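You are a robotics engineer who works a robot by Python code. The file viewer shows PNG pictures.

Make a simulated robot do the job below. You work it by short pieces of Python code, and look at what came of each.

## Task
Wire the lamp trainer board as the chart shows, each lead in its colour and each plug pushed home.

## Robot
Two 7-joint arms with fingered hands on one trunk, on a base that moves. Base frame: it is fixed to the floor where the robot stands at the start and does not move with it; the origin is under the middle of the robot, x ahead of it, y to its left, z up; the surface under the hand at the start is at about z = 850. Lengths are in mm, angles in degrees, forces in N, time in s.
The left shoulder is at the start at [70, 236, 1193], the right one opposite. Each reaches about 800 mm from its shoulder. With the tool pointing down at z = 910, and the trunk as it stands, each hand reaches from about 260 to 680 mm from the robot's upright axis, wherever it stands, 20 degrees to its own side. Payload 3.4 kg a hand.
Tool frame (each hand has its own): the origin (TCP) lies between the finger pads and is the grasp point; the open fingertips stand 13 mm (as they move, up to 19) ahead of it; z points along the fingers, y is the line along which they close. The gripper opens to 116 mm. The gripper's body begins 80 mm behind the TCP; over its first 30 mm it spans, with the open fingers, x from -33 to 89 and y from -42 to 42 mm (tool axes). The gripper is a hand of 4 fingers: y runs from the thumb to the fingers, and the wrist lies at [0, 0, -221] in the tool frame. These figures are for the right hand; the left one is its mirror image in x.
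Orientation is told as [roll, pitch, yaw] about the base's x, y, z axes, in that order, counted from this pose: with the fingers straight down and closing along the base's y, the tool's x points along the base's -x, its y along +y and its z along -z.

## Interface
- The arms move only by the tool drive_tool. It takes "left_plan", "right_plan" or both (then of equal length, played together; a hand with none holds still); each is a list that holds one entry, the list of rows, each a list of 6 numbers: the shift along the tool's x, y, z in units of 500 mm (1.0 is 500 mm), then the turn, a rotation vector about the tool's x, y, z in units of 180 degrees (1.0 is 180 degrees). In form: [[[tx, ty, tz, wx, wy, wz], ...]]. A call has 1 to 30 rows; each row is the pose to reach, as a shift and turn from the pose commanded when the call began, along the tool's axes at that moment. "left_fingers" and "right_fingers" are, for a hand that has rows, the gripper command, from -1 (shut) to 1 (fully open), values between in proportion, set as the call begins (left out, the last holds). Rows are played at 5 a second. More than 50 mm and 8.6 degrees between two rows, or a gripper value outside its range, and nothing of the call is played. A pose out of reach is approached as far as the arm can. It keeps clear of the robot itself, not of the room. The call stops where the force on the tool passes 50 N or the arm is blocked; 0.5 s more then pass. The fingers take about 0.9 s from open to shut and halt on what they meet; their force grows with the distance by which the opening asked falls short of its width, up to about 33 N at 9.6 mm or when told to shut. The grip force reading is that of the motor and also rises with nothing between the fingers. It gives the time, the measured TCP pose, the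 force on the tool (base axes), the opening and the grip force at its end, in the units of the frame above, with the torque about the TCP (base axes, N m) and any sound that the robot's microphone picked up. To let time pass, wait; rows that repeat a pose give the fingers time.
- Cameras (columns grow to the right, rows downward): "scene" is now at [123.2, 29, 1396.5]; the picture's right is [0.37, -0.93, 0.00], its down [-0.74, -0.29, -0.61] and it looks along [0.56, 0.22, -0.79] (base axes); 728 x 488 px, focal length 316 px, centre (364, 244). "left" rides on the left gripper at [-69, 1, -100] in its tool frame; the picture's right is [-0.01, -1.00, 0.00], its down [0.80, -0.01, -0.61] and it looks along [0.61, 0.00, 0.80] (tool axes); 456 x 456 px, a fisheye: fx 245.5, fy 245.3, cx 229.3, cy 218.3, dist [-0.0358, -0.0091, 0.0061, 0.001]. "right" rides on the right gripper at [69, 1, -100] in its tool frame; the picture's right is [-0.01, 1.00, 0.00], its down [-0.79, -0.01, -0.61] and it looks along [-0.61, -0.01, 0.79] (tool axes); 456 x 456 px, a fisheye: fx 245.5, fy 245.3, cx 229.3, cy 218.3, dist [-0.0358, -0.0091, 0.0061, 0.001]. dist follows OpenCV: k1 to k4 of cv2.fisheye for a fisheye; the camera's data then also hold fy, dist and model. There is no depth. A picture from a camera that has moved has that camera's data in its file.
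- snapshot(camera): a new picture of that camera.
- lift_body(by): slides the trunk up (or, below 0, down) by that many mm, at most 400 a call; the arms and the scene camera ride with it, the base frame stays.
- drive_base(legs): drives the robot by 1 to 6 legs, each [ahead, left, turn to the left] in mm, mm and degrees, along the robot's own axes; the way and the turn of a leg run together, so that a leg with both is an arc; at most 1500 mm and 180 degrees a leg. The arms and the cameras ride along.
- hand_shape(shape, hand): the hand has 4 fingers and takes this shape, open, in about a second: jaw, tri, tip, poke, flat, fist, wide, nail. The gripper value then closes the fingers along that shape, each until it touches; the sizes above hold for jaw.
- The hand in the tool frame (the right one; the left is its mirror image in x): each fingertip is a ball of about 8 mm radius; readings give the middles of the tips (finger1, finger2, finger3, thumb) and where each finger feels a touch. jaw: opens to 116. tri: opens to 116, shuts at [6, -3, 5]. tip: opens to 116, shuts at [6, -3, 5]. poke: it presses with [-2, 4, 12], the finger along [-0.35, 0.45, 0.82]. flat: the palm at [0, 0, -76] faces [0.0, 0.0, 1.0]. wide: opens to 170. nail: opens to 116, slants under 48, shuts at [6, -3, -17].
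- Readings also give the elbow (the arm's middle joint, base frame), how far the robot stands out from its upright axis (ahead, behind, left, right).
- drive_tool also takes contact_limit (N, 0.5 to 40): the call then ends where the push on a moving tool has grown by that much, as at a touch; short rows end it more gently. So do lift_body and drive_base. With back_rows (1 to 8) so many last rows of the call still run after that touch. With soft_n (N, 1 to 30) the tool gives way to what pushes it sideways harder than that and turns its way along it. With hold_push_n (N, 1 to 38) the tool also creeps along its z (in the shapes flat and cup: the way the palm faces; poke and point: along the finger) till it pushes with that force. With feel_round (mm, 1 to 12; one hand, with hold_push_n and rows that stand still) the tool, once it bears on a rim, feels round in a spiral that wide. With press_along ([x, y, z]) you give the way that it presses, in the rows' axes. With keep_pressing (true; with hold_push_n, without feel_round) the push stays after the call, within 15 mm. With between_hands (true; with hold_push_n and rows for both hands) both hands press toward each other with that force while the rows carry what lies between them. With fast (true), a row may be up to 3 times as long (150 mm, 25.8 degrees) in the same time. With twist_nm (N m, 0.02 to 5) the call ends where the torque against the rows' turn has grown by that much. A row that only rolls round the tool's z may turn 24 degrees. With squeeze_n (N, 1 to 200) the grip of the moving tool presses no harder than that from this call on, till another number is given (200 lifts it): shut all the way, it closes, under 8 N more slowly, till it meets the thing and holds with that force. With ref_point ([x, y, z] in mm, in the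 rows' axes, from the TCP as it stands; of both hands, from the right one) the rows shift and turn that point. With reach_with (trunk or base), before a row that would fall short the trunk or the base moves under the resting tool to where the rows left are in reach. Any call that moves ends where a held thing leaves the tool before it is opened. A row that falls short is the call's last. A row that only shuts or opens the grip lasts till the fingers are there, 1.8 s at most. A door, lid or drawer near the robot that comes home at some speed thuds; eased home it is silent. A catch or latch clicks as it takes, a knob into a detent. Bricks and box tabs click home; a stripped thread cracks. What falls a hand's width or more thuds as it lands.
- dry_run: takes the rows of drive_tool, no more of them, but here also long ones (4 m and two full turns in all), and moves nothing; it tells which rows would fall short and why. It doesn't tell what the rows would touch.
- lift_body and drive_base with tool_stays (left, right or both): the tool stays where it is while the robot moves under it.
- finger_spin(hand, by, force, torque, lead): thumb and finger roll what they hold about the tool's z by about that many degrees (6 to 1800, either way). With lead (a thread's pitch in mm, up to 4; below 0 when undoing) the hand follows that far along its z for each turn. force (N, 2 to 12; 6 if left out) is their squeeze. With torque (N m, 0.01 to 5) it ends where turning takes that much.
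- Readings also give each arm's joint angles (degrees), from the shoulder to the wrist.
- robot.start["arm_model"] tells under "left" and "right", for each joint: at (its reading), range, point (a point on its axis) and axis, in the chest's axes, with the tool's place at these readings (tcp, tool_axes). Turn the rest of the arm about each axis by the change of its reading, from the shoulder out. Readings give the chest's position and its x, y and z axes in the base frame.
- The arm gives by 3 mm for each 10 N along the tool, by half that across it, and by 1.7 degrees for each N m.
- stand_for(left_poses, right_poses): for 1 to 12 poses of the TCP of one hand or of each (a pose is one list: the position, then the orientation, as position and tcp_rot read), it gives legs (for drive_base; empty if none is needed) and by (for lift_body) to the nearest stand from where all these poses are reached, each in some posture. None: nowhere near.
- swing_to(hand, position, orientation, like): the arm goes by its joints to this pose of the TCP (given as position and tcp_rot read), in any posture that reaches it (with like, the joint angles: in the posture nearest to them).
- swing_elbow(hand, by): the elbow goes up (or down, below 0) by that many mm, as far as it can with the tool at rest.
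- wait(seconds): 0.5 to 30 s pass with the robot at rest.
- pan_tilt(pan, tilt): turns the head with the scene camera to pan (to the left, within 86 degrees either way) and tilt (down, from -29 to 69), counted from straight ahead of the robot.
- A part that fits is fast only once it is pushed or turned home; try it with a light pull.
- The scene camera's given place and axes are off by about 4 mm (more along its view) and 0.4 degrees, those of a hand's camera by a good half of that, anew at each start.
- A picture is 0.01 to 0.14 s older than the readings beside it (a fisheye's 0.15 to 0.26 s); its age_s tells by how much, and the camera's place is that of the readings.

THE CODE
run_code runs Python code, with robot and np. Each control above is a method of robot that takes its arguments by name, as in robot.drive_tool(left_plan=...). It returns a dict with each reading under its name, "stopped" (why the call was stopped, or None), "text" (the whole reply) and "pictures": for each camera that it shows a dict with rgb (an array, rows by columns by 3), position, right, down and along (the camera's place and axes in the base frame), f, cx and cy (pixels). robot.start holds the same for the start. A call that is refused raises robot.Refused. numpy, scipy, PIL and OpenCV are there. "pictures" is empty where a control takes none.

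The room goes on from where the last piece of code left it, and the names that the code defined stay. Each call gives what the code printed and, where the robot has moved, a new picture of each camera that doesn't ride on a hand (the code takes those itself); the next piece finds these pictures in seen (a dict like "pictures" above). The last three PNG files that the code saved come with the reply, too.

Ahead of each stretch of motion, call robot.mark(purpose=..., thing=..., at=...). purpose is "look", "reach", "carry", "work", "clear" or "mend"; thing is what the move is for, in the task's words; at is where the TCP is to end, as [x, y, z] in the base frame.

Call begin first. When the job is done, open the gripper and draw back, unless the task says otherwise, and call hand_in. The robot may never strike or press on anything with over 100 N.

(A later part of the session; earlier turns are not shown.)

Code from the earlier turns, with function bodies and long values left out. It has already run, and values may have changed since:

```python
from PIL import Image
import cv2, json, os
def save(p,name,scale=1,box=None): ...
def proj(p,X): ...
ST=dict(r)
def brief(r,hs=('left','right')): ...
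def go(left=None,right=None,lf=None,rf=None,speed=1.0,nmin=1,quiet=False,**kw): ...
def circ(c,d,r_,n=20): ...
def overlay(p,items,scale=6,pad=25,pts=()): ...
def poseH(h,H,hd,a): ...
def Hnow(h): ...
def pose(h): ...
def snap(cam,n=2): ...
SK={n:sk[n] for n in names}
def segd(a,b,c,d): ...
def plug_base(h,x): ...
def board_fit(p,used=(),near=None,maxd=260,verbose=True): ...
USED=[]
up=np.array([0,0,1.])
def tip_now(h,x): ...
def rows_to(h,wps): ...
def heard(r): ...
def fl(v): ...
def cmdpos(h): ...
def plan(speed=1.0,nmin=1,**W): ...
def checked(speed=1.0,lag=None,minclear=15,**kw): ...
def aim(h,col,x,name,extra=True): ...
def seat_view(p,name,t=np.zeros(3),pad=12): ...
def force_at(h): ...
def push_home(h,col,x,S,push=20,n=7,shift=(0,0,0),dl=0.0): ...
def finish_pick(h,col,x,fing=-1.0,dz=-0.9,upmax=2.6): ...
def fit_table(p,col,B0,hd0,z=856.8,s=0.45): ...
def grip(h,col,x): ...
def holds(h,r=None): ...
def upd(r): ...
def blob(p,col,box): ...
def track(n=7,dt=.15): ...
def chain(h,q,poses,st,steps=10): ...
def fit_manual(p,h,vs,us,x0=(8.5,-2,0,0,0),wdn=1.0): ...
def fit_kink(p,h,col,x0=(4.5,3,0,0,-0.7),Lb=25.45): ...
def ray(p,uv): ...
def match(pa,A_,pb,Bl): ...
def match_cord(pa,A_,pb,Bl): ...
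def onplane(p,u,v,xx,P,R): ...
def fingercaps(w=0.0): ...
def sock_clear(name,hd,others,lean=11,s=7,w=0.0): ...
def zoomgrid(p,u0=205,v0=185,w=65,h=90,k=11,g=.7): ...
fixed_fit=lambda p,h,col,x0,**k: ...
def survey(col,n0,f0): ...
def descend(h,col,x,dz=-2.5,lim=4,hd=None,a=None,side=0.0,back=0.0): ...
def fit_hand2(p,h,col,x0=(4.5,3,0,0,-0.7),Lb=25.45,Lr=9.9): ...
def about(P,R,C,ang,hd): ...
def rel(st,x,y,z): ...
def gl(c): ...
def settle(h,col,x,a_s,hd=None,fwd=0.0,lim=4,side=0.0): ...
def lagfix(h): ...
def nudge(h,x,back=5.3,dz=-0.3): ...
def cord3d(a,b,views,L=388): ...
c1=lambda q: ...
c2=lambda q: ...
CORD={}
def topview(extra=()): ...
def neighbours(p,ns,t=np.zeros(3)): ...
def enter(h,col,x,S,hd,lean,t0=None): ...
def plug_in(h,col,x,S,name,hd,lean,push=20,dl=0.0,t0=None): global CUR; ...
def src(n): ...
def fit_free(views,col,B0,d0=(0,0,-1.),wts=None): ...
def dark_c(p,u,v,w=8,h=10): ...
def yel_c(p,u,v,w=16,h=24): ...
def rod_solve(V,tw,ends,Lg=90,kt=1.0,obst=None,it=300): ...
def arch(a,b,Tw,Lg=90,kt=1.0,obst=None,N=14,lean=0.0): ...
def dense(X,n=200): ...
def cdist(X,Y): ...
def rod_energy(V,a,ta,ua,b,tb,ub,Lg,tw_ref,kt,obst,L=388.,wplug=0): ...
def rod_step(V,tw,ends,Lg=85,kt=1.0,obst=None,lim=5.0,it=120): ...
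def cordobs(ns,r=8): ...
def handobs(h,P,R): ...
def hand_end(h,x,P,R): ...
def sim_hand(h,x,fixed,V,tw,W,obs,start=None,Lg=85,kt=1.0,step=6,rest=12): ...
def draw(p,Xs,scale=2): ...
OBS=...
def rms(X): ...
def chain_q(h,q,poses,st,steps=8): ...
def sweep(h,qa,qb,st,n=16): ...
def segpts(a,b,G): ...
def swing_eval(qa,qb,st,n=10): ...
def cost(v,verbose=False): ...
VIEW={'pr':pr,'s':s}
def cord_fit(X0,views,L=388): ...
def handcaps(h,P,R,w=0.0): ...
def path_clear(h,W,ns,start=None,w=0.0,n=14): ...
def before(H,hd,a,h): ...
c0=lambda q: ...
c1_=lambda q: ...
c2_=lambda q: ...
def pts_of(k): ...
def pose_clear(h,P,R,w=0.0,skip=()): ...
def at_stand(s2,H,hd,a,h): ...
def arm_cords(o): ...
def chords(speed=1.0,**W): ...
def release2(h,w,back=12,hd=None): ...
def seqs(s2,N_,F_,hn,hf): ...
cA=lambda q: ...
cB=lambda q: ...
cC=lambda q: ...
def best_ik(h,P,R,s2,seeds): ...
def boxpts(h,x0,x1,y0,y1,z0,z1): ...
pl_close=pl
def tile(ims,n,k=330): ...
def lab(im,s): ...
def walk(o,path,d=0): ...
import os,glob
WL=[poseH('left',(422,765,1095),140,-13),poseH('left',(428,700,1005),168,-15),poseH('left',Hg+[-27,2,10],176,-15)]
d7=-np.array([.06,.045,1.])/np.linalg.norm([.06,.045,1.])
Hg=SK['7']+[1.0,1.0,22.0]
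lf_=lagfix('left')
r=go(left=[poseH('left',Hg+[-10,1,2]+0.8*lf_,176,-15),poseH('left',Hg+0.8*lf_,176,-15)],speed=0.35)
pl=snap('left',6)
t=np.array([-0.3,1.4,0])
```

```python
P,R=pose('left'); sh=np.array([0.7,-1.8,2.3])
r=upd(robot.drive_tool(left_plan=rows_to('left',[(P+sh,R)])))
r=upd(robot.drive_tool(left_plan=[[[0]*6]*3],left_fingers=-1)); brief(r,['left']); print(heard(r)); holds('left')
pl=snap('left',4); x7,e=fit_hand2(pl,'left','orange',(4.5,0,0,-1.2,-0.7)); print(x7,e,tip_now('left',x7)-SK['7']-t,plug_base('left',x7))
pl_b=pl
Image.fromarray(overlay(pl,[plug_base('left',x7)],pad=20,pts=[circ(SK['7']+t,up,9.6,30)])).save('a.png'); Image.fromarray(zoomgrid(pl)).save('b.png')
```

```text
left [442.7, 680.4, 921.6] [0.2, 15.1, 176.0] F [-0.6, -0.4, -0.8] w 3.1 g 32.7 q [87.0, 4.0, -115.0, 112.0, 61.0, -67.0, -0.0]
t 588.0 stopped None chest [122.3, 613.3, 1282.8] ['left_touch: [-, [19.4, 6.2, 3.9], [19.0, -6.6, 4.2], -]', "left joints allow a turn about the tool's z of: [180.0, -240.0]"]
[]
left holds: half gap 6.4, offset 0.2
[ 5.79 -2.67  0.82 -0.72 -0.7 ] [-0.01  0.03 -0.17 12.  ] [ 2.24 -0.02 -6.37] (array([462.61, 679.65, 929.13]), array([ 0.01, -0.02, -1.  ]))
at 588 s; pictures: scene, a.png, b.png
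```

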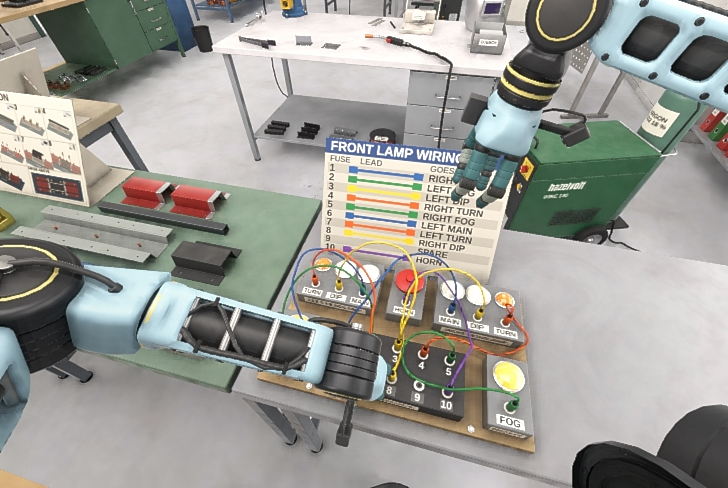

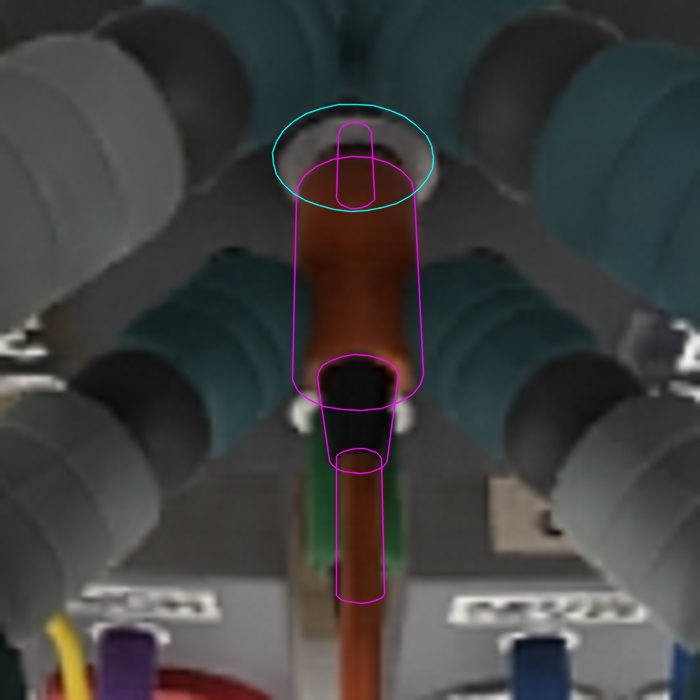

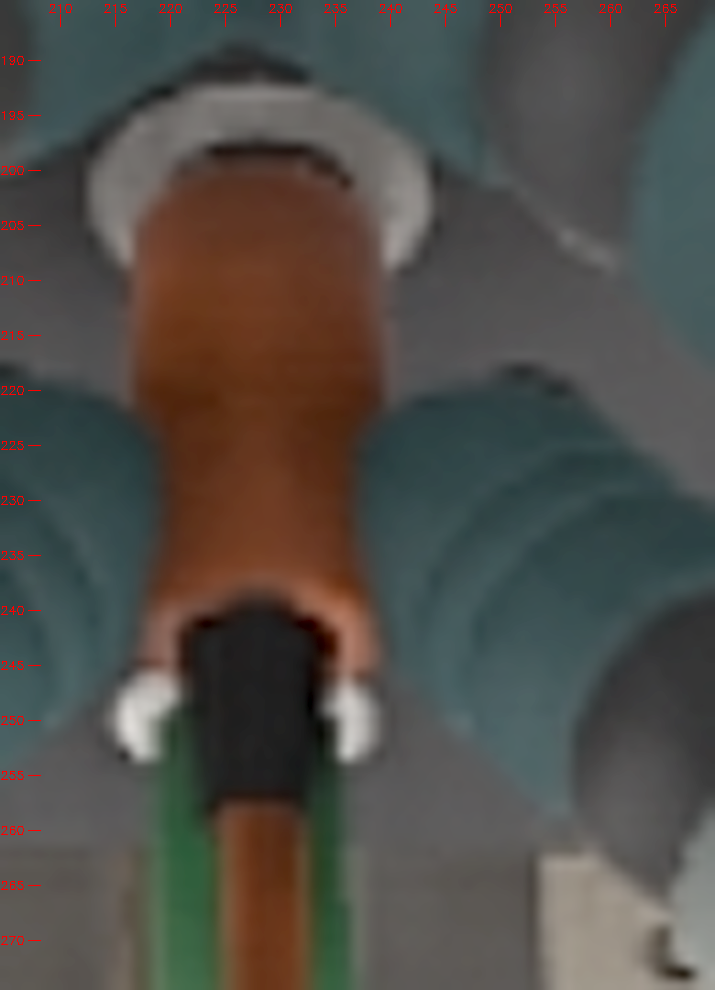

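```python
robot.mark(purpose="work", thing="orange plug home in fuse socket 7", at=fl(pose('left')[0]-[0,0,2]))
ok=push_home('left','orange',x7,SK['7']+t,push=20,n=8,shift=(-1.0,-0.5,0),dl=-1); print(ok, Hnow('left'))
pl=snap('left',4); Image.fromarray(np.hstack([zoomgrid(pl_b),zoomgrid(pl)])).save('b.png')
```

```text
push [ 1.3 -0.1 -9.1] [ 7.84 -1.9  -0.27 -0.93 -0.7 ] [-0.7, 3.0, 19.3] None [] push acts -1 mm from the pinch toward the free pair (Fz 19.3) lean 15.3
False [461.48 677.88 917.77]
at 590 s; pictures: scene, a.png, b.png
```

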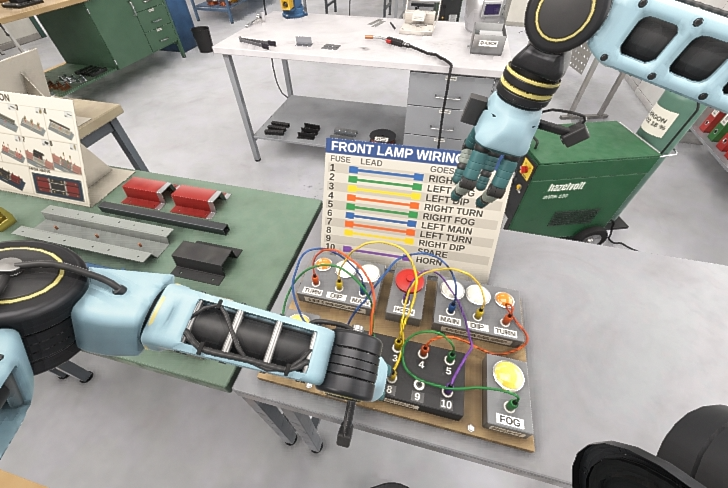

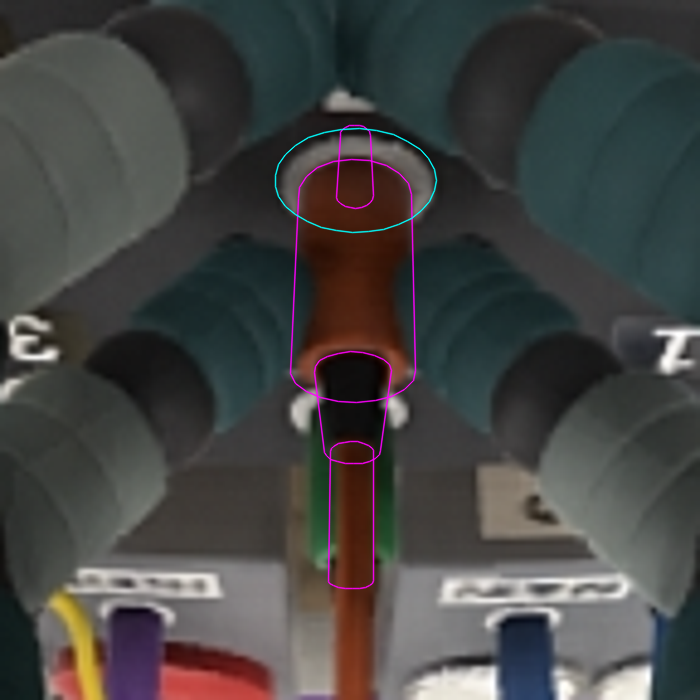

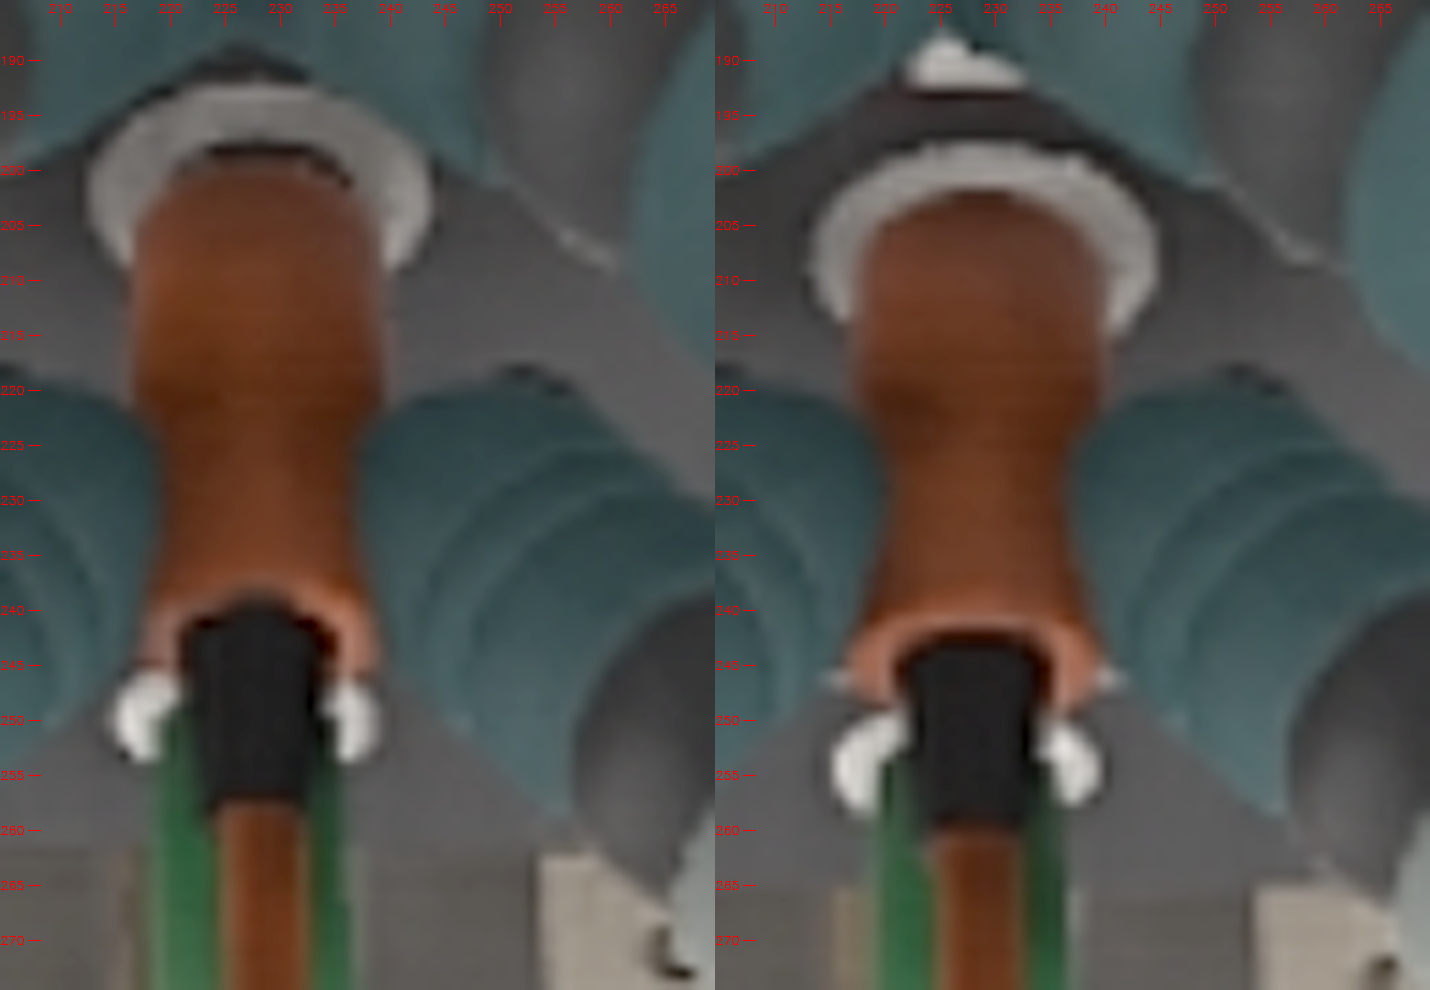

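```python
print(ST['text'][-700:]); print(cmdpos('left')-pose('left')[0])
P,R=pose('left'); d=cmdpos('left')-P
r=upd(robot.drive_tool(left_plan=rows_to('left',[(P+[0,0.5,3.0],R),(P+[0,0.8,5.5],R),(P+[0,0.8,5.5],R),(P+[0,0.8,5.5],R)]))); brief(r,['left']); print(heard(r),ST.get('left_mean force'),Hnow('left'))
pl_c=pl; pl=snap('left',4); Image.fromarray(np.hstack([zoomgrid(pl_c),zoomgrid(pl)])).save('b.png')
x8,e=fit_hand2(pl,'left','orange',(7,-2,0,-0.9,-0.7)); print(x8,tip_now('left',x8)-SK['7']-t)
```

```text
0.5]
right_mean force: [0.12, -0.07, -0.15]
right_ft_torque: [-0.06, 0.02, 0.03]
right_gripper_width: 22.7
right_grasp_force: 0.1
right_shape: tip
right_fingertips: [[18.8, 18.9, 4.3], [-19.1, 18.9, 5.4], [-18.4, -18.9, 3.8], [17.9, -18.7, 5.1]]
right_joint angles: [126.6, 65.8, -108.2, 107.1, 111.8, -91.0, -110.3]
right_elbow: [479.3, 253.6, 1354.6]
left joints allow a turn about the tool's z of: [180.0, -240.0]
trunk travel left (down, up): [-789.0, 151.0]
robot x, y, heading: [123.6, 612.4, 23.7]
stands out: [510.0, 263.0, 301.0, 545.0]
chest position: [121.1, 613.7, 1283.1]
chest axes: [[0.9141, 0.4055, -0.0009], [-0.4055, 0.9141, 0.0004], [0.001, 0.0, 1.0]]
head pan, tilt: [-14.9, 47.9]
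[ 0.21 -0.32 -6.67]
left [441.1, 679.8, 919.3] [0.1, 14.7, 176.2] F [-0.7, 1.4, 6.8] w 3.2 g 33.0 q [86.0, 4.0, -115.0, 111.0, 61.0, -67.0, -1.0]
t 590.7 stopped None chest [121.6, 612.8, 1281.4] ['left_touch: [-, [18.6, 6.1, 3.8], [20.1, -8.1, 4.0], -]', "left joints allow a turn about the tool's z of: [180.0, -240.0]"]
[] [-1.5, 1.14, 8.5] [460.65 678.49 919.48]
[ 7.16 -3.45  0.57 -1.04 -0.7 ] [ 0.68  0.47 -8.27]
at 591 s; pictures: scene, b.png
```

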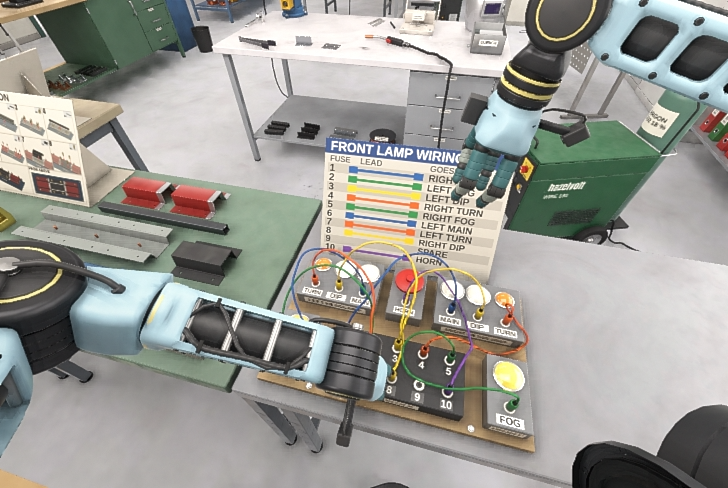

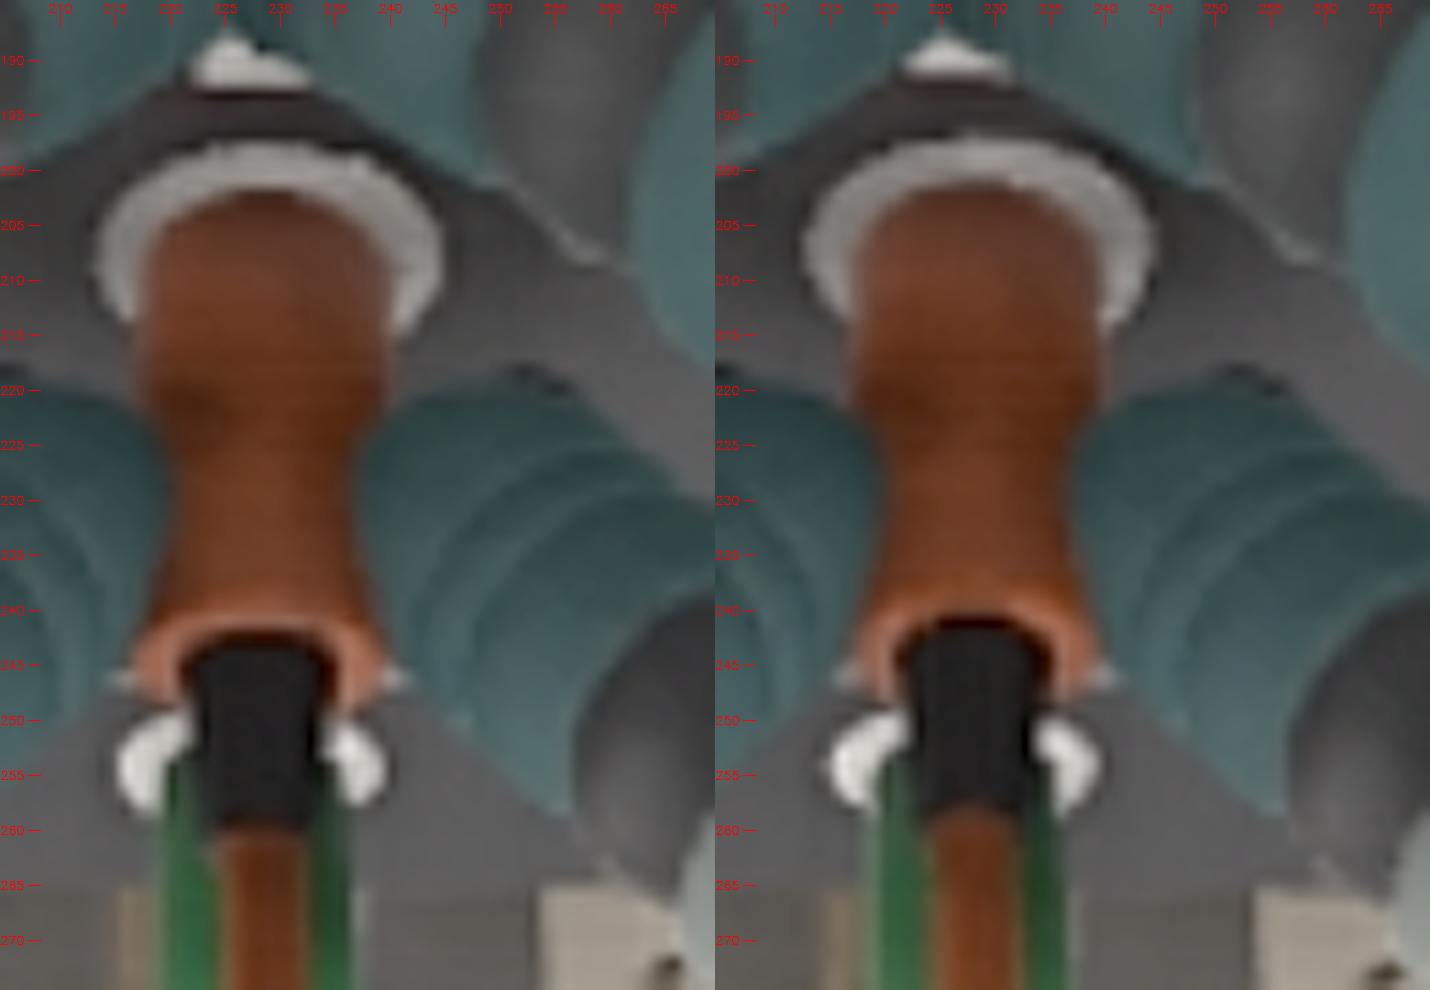

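```python
P,R=pose('left')
r=upd(robot.drive_tool(left_plan=rows_to('left',[(P+[0,0.3,2.5],R),(P+[0,0.3,4.6],R),(P+[0,0.3,4.6],R),(P+[0,0.3,4.6],R)]))); brief(r,['left']); print(heard(r),ST.get('left_mean force'),Hnow('left'))
pl_d=pl; pl=snap('left',4); Image.fromarray(np.hstack([zoomgrid(pl_d),zoomgrid(pl)])).save('b.png')
x8,e=fit_hand2(pl,'left','orange',(7,-2,0,-0.9,-0.7)); print(x8,tip_now('left',x8)-SK['7']-t)
```

```text
left [441.1, 679.6, 920.5] [0.1, 14.2, 176.1] F [0.0, -1.3, -4.4] w 2.9 g 32.9 q [87.0, 4.0, -115.0, 111.0, 62.0, -67.0, -1.0]
t 591.6 stopped None chest [122.6, 613.0, 1282.3] ['left_touch: [-, [19.7, 5.8, 4.0], [19.8, -6.9, 4.2], -]', "left joints allow a turn about the tool's z of: [180.0, -240.0]"]
[] [-0.21, -0.65, -3.59] [460.65 678.26 920.51]
[ 6.47 -3.09  0.44 -0.72 -0.7 ] [ 0.9   0.38 -7.74]
at 592 s; pictures: scene, b.png
```

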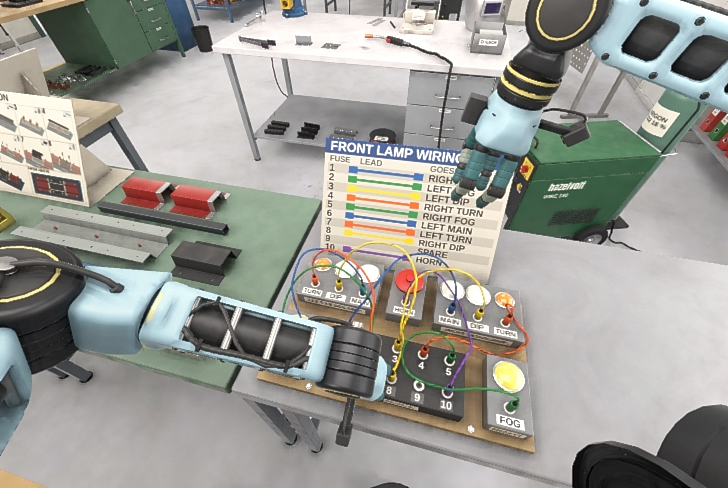

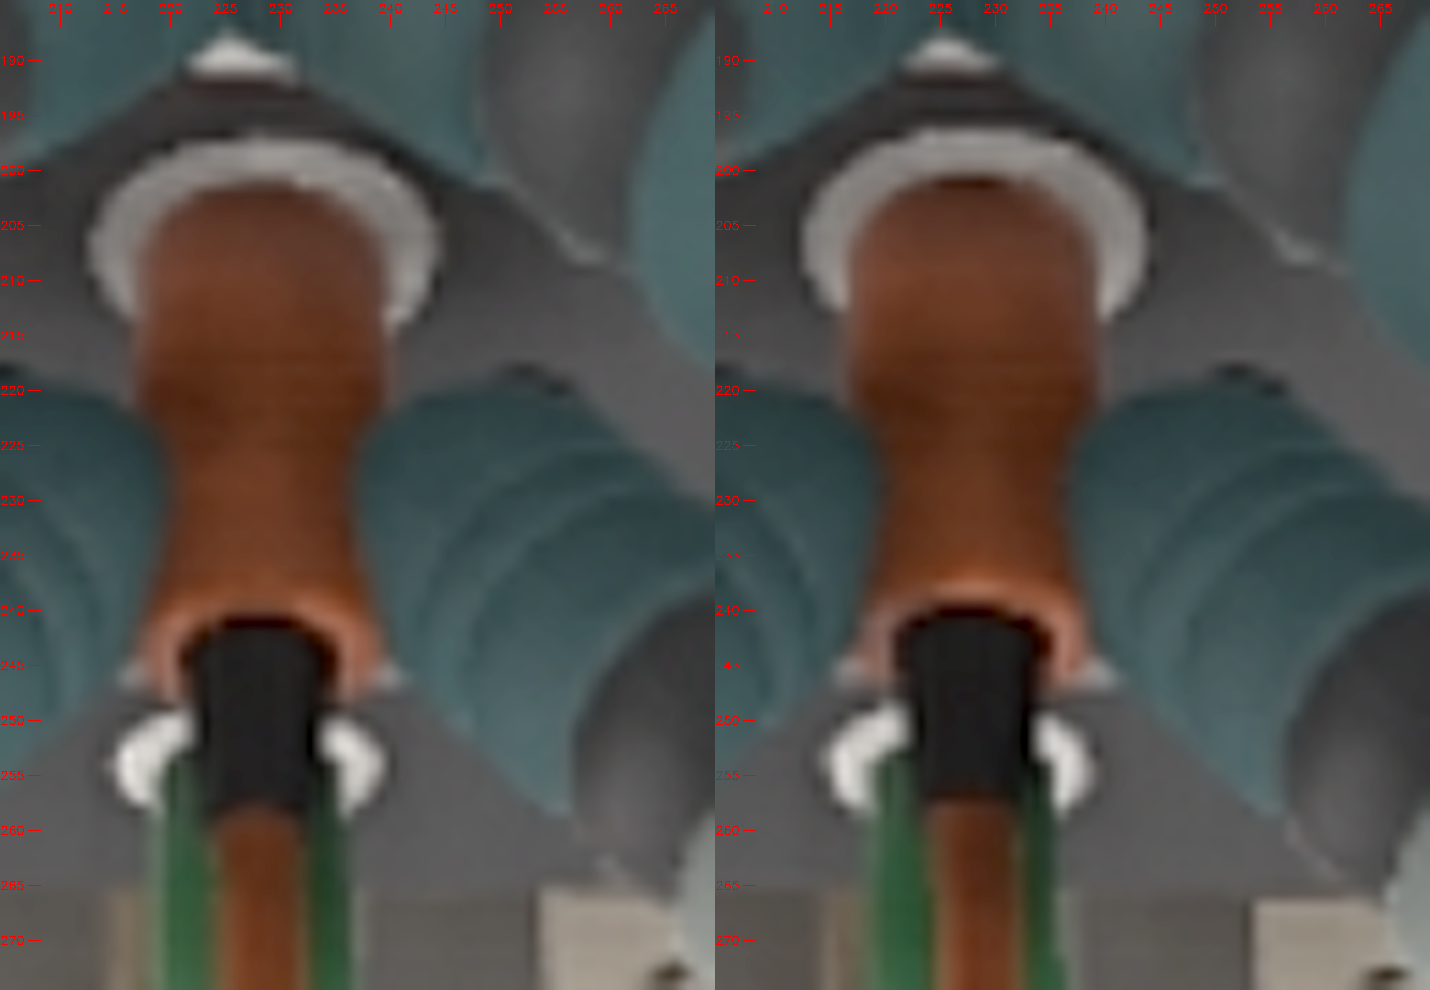

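```python
ok=push_home('left','orange',x8,SK['7']+t,push=20,n=6,shift=(0,0,0),dl=0); print(Hnow('left'))
robot.mark(purpose="clear", thing="orange plug in fuse socket 7", at=[410,690,945])
r=release2('left',22,back=24,hd=176); brief(r,['left']); print(heard(r),Hnow('left'))
pl=snap('left',8); save(pl,'h.png',4,(110,160,350,350)); pl_7=pl
Image.fromarray(seat_view(pl,'7',t,pad=10)).save('a.png')
```

```text
push [ 2.3 -0.3 -9.1] [ 7.56 -3.91  0.18 -0.84 -0.7 ] [-1.4, 0.5, 20.5] None [] push acts -1 mm from the pinch toward the free pair (Fz 20.5) lean 15.2
[461.5  678.1  918.04]
left [419.0, 681.3, 934.4] [0.1, 14.3, 176.1] F [0.3, -0.2, -0.1] w 22.9 g 0.0 q [88.0, 6.0, -114.0, 117.0, 61.0, -70.0, 2.0]
t 594.3 stopped None chest [122.2, 612.9, 1283.0] ["left joints allow a turn about the tool's z of: [190.0, -240.0]"]
[] [438.55 679.96 934.44]
at 594 s; pictures: scene, h.png, a.png
```

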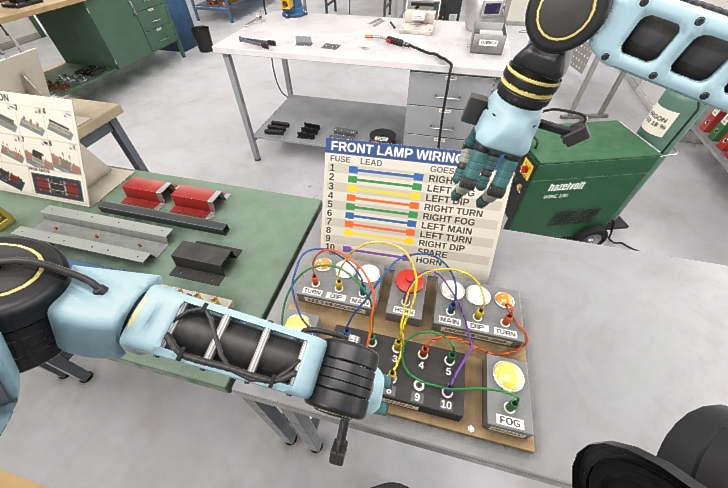

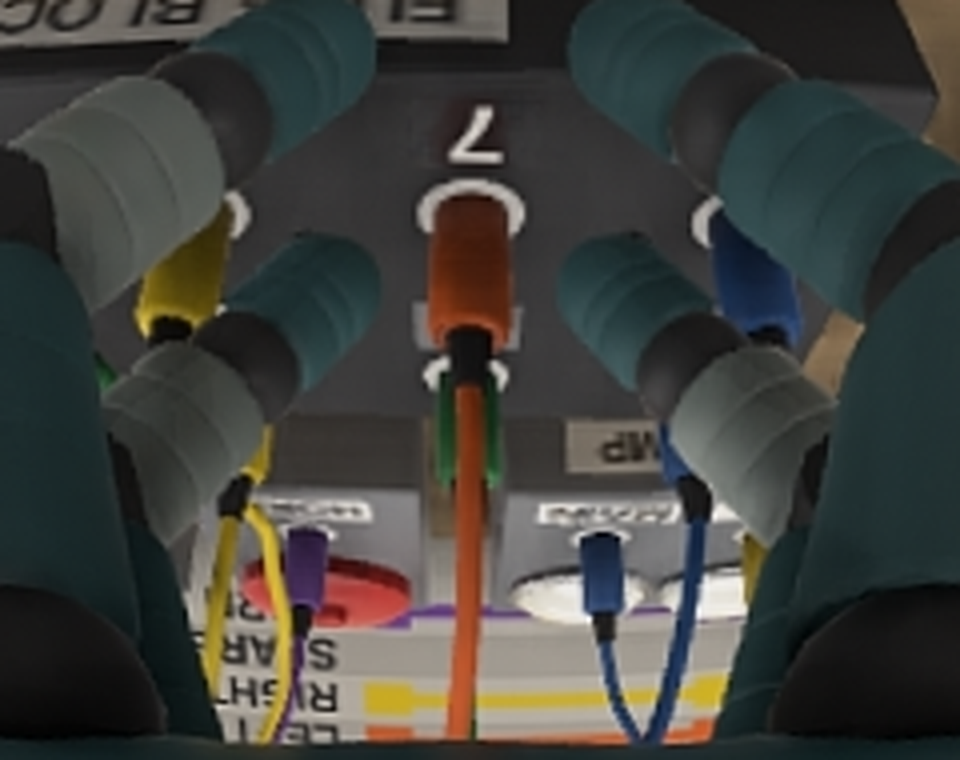

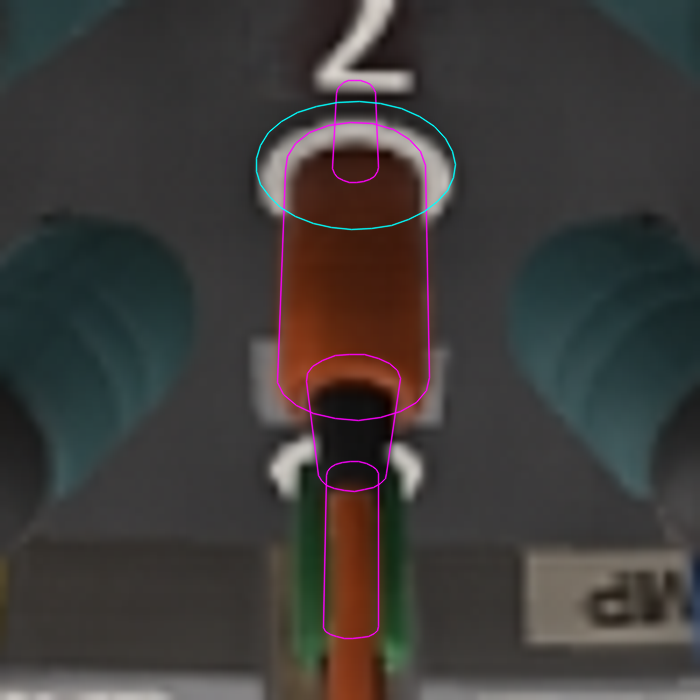

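```python
from scipy.ndimage import map_coordinates
def sideview(p,n,t=np.zeros(3),half=14,z0=-8,z1=42,res=0.1):
    "picture resampled on the upright plane through the socket that faces the camera"
    S=SK[n]+t; v=S-p['position']; v[2]=0; v/=np.linalg.norm(v); rt=np.array([v[1],-v[0],0])
    a=np.arange(-half,half,res); z=np.arange(z1,z0,-res); A_,Z_=np.meshgrid(a,z)
    X=S+A_.reshape(-1,1)*rt+Z_.reshape(-1,1)*[0,0,1]; uv=proj(p,X)
    im=np.stack([map_coordinates(p['rgb'][:,:,c].astype(float),[uv[:,1],uv[:,0]],order=3,mode='nearest') for c in range(3)],-1).reshape(len(z),len(a),3)
    el=np.degrees(np.arctan2(p['position'][2]-S[2],np.hypot(*(S-p['position'])[:2])))
    im=np.clip(im,0,255).astype(np.uint8).copy()
    for zz in range(int(z0)+1,int(z1)):
        y=int(round((z1-zz)/res)); cv2.line(im,(0,y),(14 if zz%5==0 else 6,y),(255,0,0),1)
        if zz%5==0: cv2.putText(im,str(zz),(16,y+4),0,.4,(255,0,0),1)
    cv2.putText(im,'%s el%.0f'%(n,el),(90,18),0,.6,(255,255,255),2)
    return im
tc=np.array([1.5,2.0,0])
row1=np.hstack([sideview(pl_close,n,tc,z0=-12) for n in ['6','7','2','3','LD','LT','H']])
row2=np.hstack([sideview(pl_7,n,np.array([1.,1.4,0]),z0=-12) for n in ['7','H','LM']]+[sideview(OBS[1][0],'LD',z0=-12),sideview(VIEW['pl_lt'],'LD',z0=-12),sideview(VIEW['pl_lt'],'LT',z0=-12),sideview(VIEW['p_8'],'8',z0=-12)])
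Image.fromarray(np.vstack([row1,row2])).save('a.png'); print(row1.shape)
```

```text
(540, 1960, 3)
at 594 s; pictures: a.png
```

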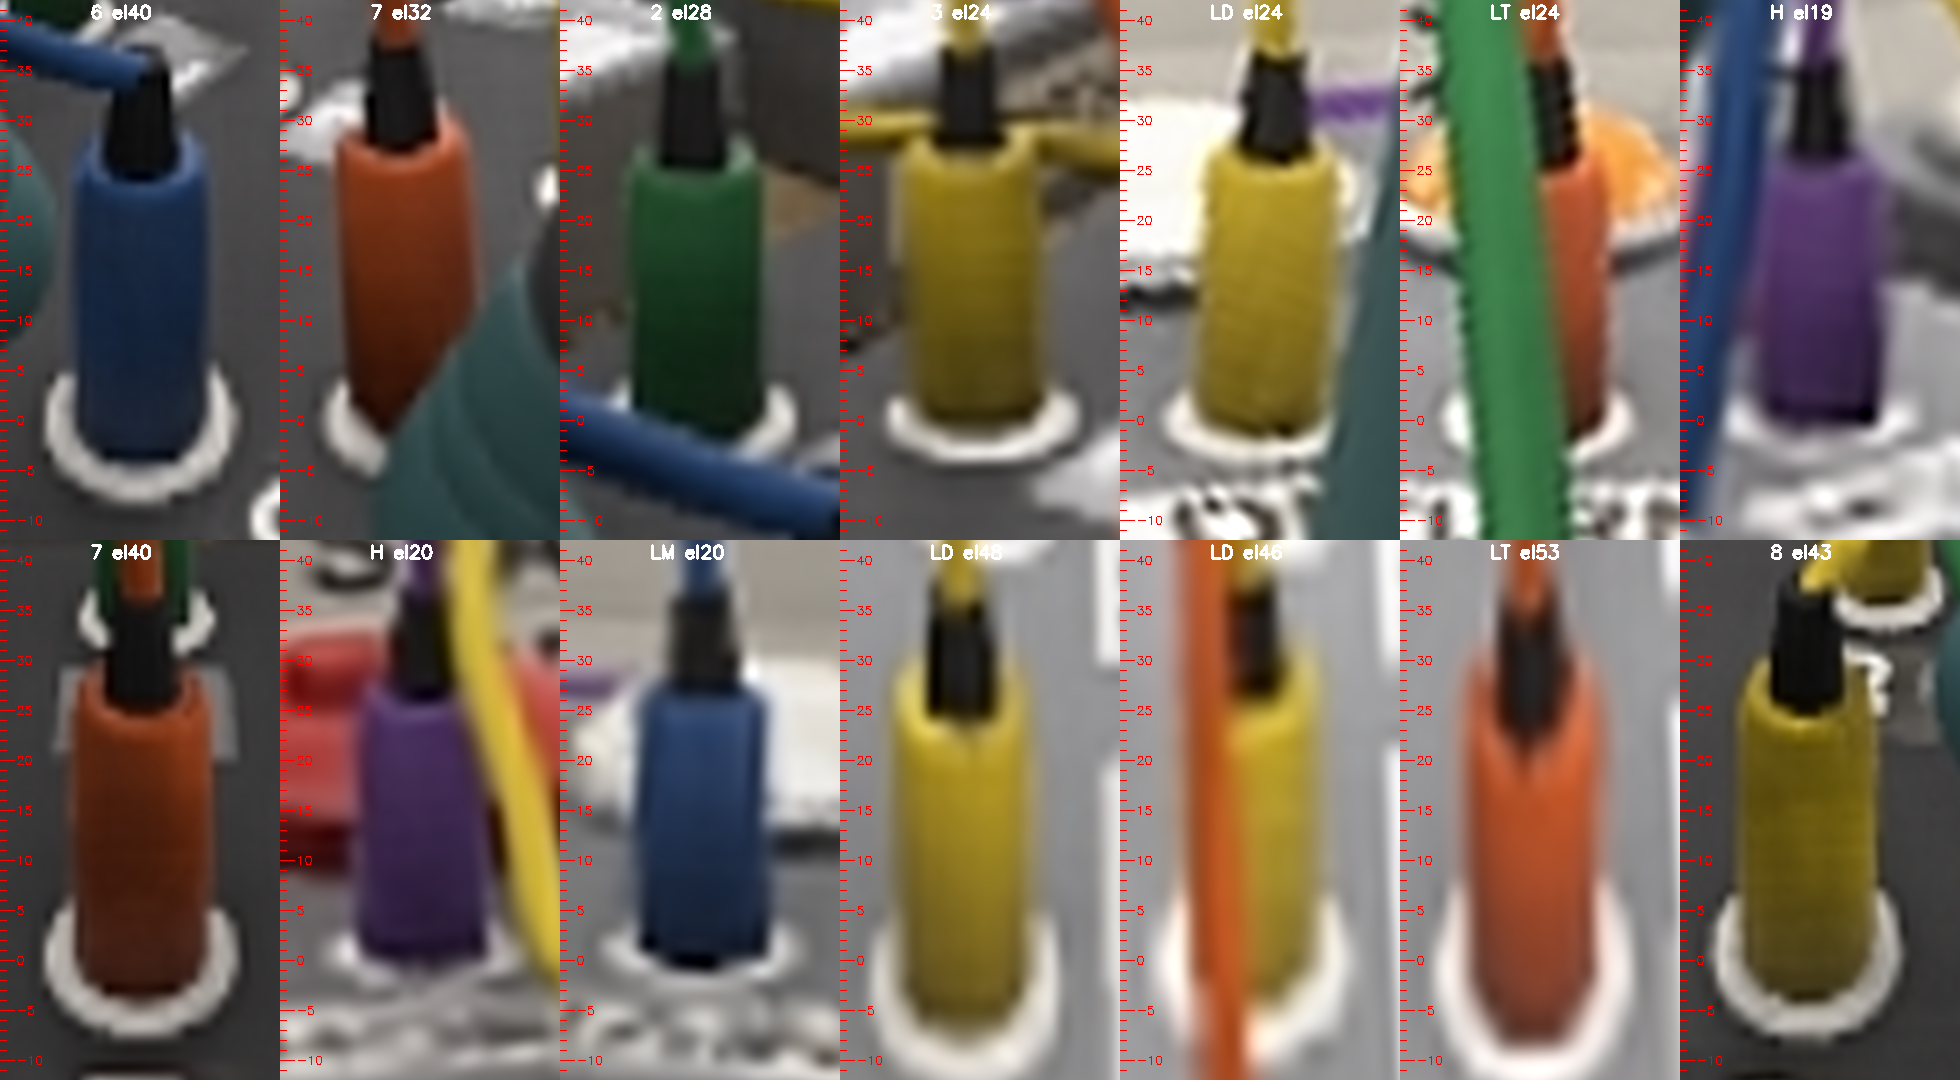

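```python
for k in ('y8','g5','y3'):
    X=CORD[k]; d=np.linalg.norm(X[:,:2]-SK['3'][:2],axis=1); print(k,np.round(X[d<75][::2]).astype(int).tolist())
def pc(h,P,R,w):
    C=handcaps(h,P,R,w); o={}
    for k in CORD: o[k]=min(segpts(a,b,dense(CORD[k],150))-r_-2.3 for a,b,r_ in C)
    for n in USED:
        if n!='3': o[n]=min(min(segd(a,b,SK[n],SK[n]+[0,0,21])-7.3,segd(a,b,SK[n],SK[n]+[0,0,33])-3.5)-r_ for a,b,r_ in C)
    return sorted([(round(v),k) for k,v in o.items()])[:5]
for hd_ in (130,145,160,176,200,220,240):
    for ln in (15,0,-12):
        print(hd_,ln,pc('left',*poseH('left',SK['3']+[0,0,32],hd_,-ln),3))
ps=snap('scene',8); save(ps,'s.png',10,(370,310,470,400))
```

```text
y8 [[457, 628, 934], [468, 622, 932], [479, 619, 930], [490, 616, 928], [501, 615, 926], [512, 615, 925], [524, 615, 924], [535, 616, 924], [546, 617, 925], [557, 618, 926], [568, 618, 930], [579, 617, 934], [589, 616, 939]]
g5 [[518, 549, 975], [519, 559, 977], [520, 569, 978], [519, 579, 976], [517, 588, 972], [513, 597, 966], [508, 604, 959], [501, 609, 951], [494, 612, 943], [486, 613, 935], [478, 611, 928], [470, 607, 922], [463, 601, 918], [458, 593, 915], [453, 583, 914]]
y3 [[515, 623, 934], [517, 622, 945], [521, 620, 955], [527, 617, 965], [533, 614, 974], [541, 611, 982], [549, 608, 990], [557, 605, 997], [566, 603, 1005], [575, 602, 1012], [585, 601, 1019]]
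130 15 [(-9, 'g5'), (-5, 'o7'), (-4, 'y8'), (-3, 'g2'), (1, '2')]
130 0 [(-10, 'g2'), (-9, 'o7'), (-8, 'g5'), (-4, 'y8'), (4, 'y3')]
130 -12 [(-9, 'g2'), (-6, 'g5'), (-4, 'y8'), (1, 'o7'), (4, 'y3')]
145 15 [(-11, 'o7'), (-6, 'g5'), (-4, 'y8'), (-1, '8'), (0, 'g2')]
145 0 [(-8, 'o7'), (-4, 'g5'), (-2, 'y8'), (3, 'g2'), (4, 'y3')]
145 -12 [(-3, 'g2'), (-3, 'g5'), (-2, 'y8'), (-1, 'o7'), (4, 'y3')]
160 15 [(-9, 'y8'), (-7, 'o7'), (-4, 'g2'), (-3, 'g5'), (3, '8')]
160 0 [(-4, 'o7'), (-4, 'y8'), (-1, 'g5'), (0, 'g2'), (4, 'y3')]
160 -12 [(-5, 'g5'), (-1, 'o7'), (-1, 'y8'), (4, 'y3'), (7, 'g2')]
176 15 [(-8, 'g5'), (-4, 'y8'), (2, 'o7'), (4, 'g2'), (4, 'y3')]
176 0 [(-7, 'g5'), (-6, 'y8'), (-2, 'g2'), (2, 'o7'), (4, 'y3')]
176 -12 [(-11, 'g5'), (-3, 'g2'), (0, 'y8'), (2, 'o7'), (4, 'y3')]
200 15 [(-12, 'g5'), (-7, 'y8'), (0, '8'), (4, 'y3'), (10, 'o7')]
200 0 [(-8, 'y8'), (-3, 'g5'), (4, 'y3'), (7, '8'), (7, 'o7')]
200 -12 [(0, 'y8'), (2, 'g5'), (3, 'g2'), (3, 'y3'), (5, 'o7')]
220 15 [(-8, 'g5'), (-2, 'o4'), (-2, 'y8'), (2, '4'), (4, '8')]
220 0 [(-4, 'g5'), (-1, 'y8'), (2, 'o4'), (2, 'y3'), (8, '4')]
220 -12 [(-10, 'g5'), (-9, 'y3'), (-1, 'y8'), (6, 'o7'), (9, 'g2')]
240 15 [(-12, 'g5'), (-7, '4'), (-7, 'o4'), (-2, 'y8'), (4, 'y3')]
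240 0 [(-9, 'y3'), (-6, 'g5'), (-2, 'y8'), (-1, 'o4'), (0, '4')]
240 -12 [(-5, 'y3'), (-2, 'y8'), (0, 'g5'), (4, '4'), (5, 'o4')]
at 594 s; pictures: s.png
```

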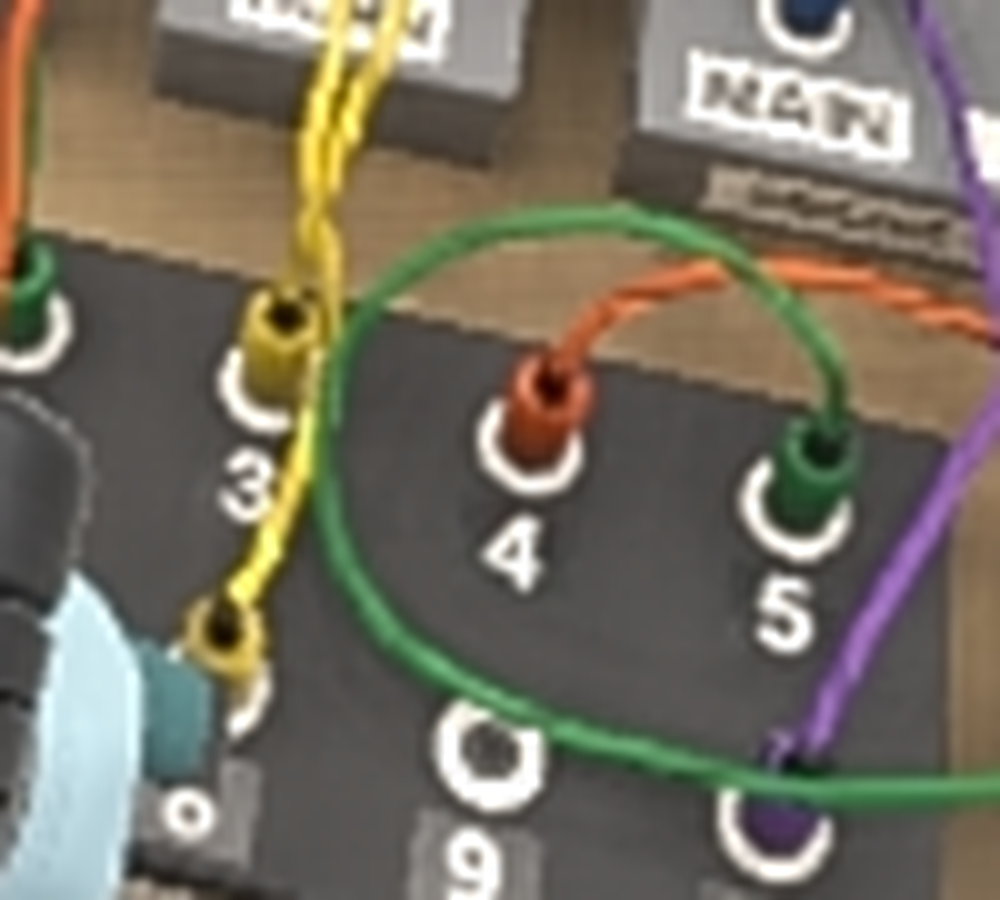

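```python
pr=snap('right',8)
vs=[(VIEW['p_8'],'3'),(VIEW['p_8'],'8'),(VIEW['p_rd'],'3'),(VIEW['p_lt'],'3'),(VIEW['pr_y8'],'3'),(VIEW['pl_lt'],'3'),(VIEW['s_side3'],'3')]
row1=np.hstack([sideview(p_,n,z0=-16) for p_,n in vs])
vs=[(VIEW['s_side3'],'4'),(VIEW['s_side3'],'5'),(VIEW['s_side3'],'10'),(VIEW['s_side3'],'RF'),(VIEW['s_side3'],'RT'),(VIEW['s_side3'],'RM'),(VIEW['p_rd'],'RD')]
row2=np.hstack([sideview(p_,n,z0=-16) for p_,n in vs])
Image.fromarray(np.vstack([row1,row2])).save('a.png')
```

```text
at 594 s; pictures: a.png
```

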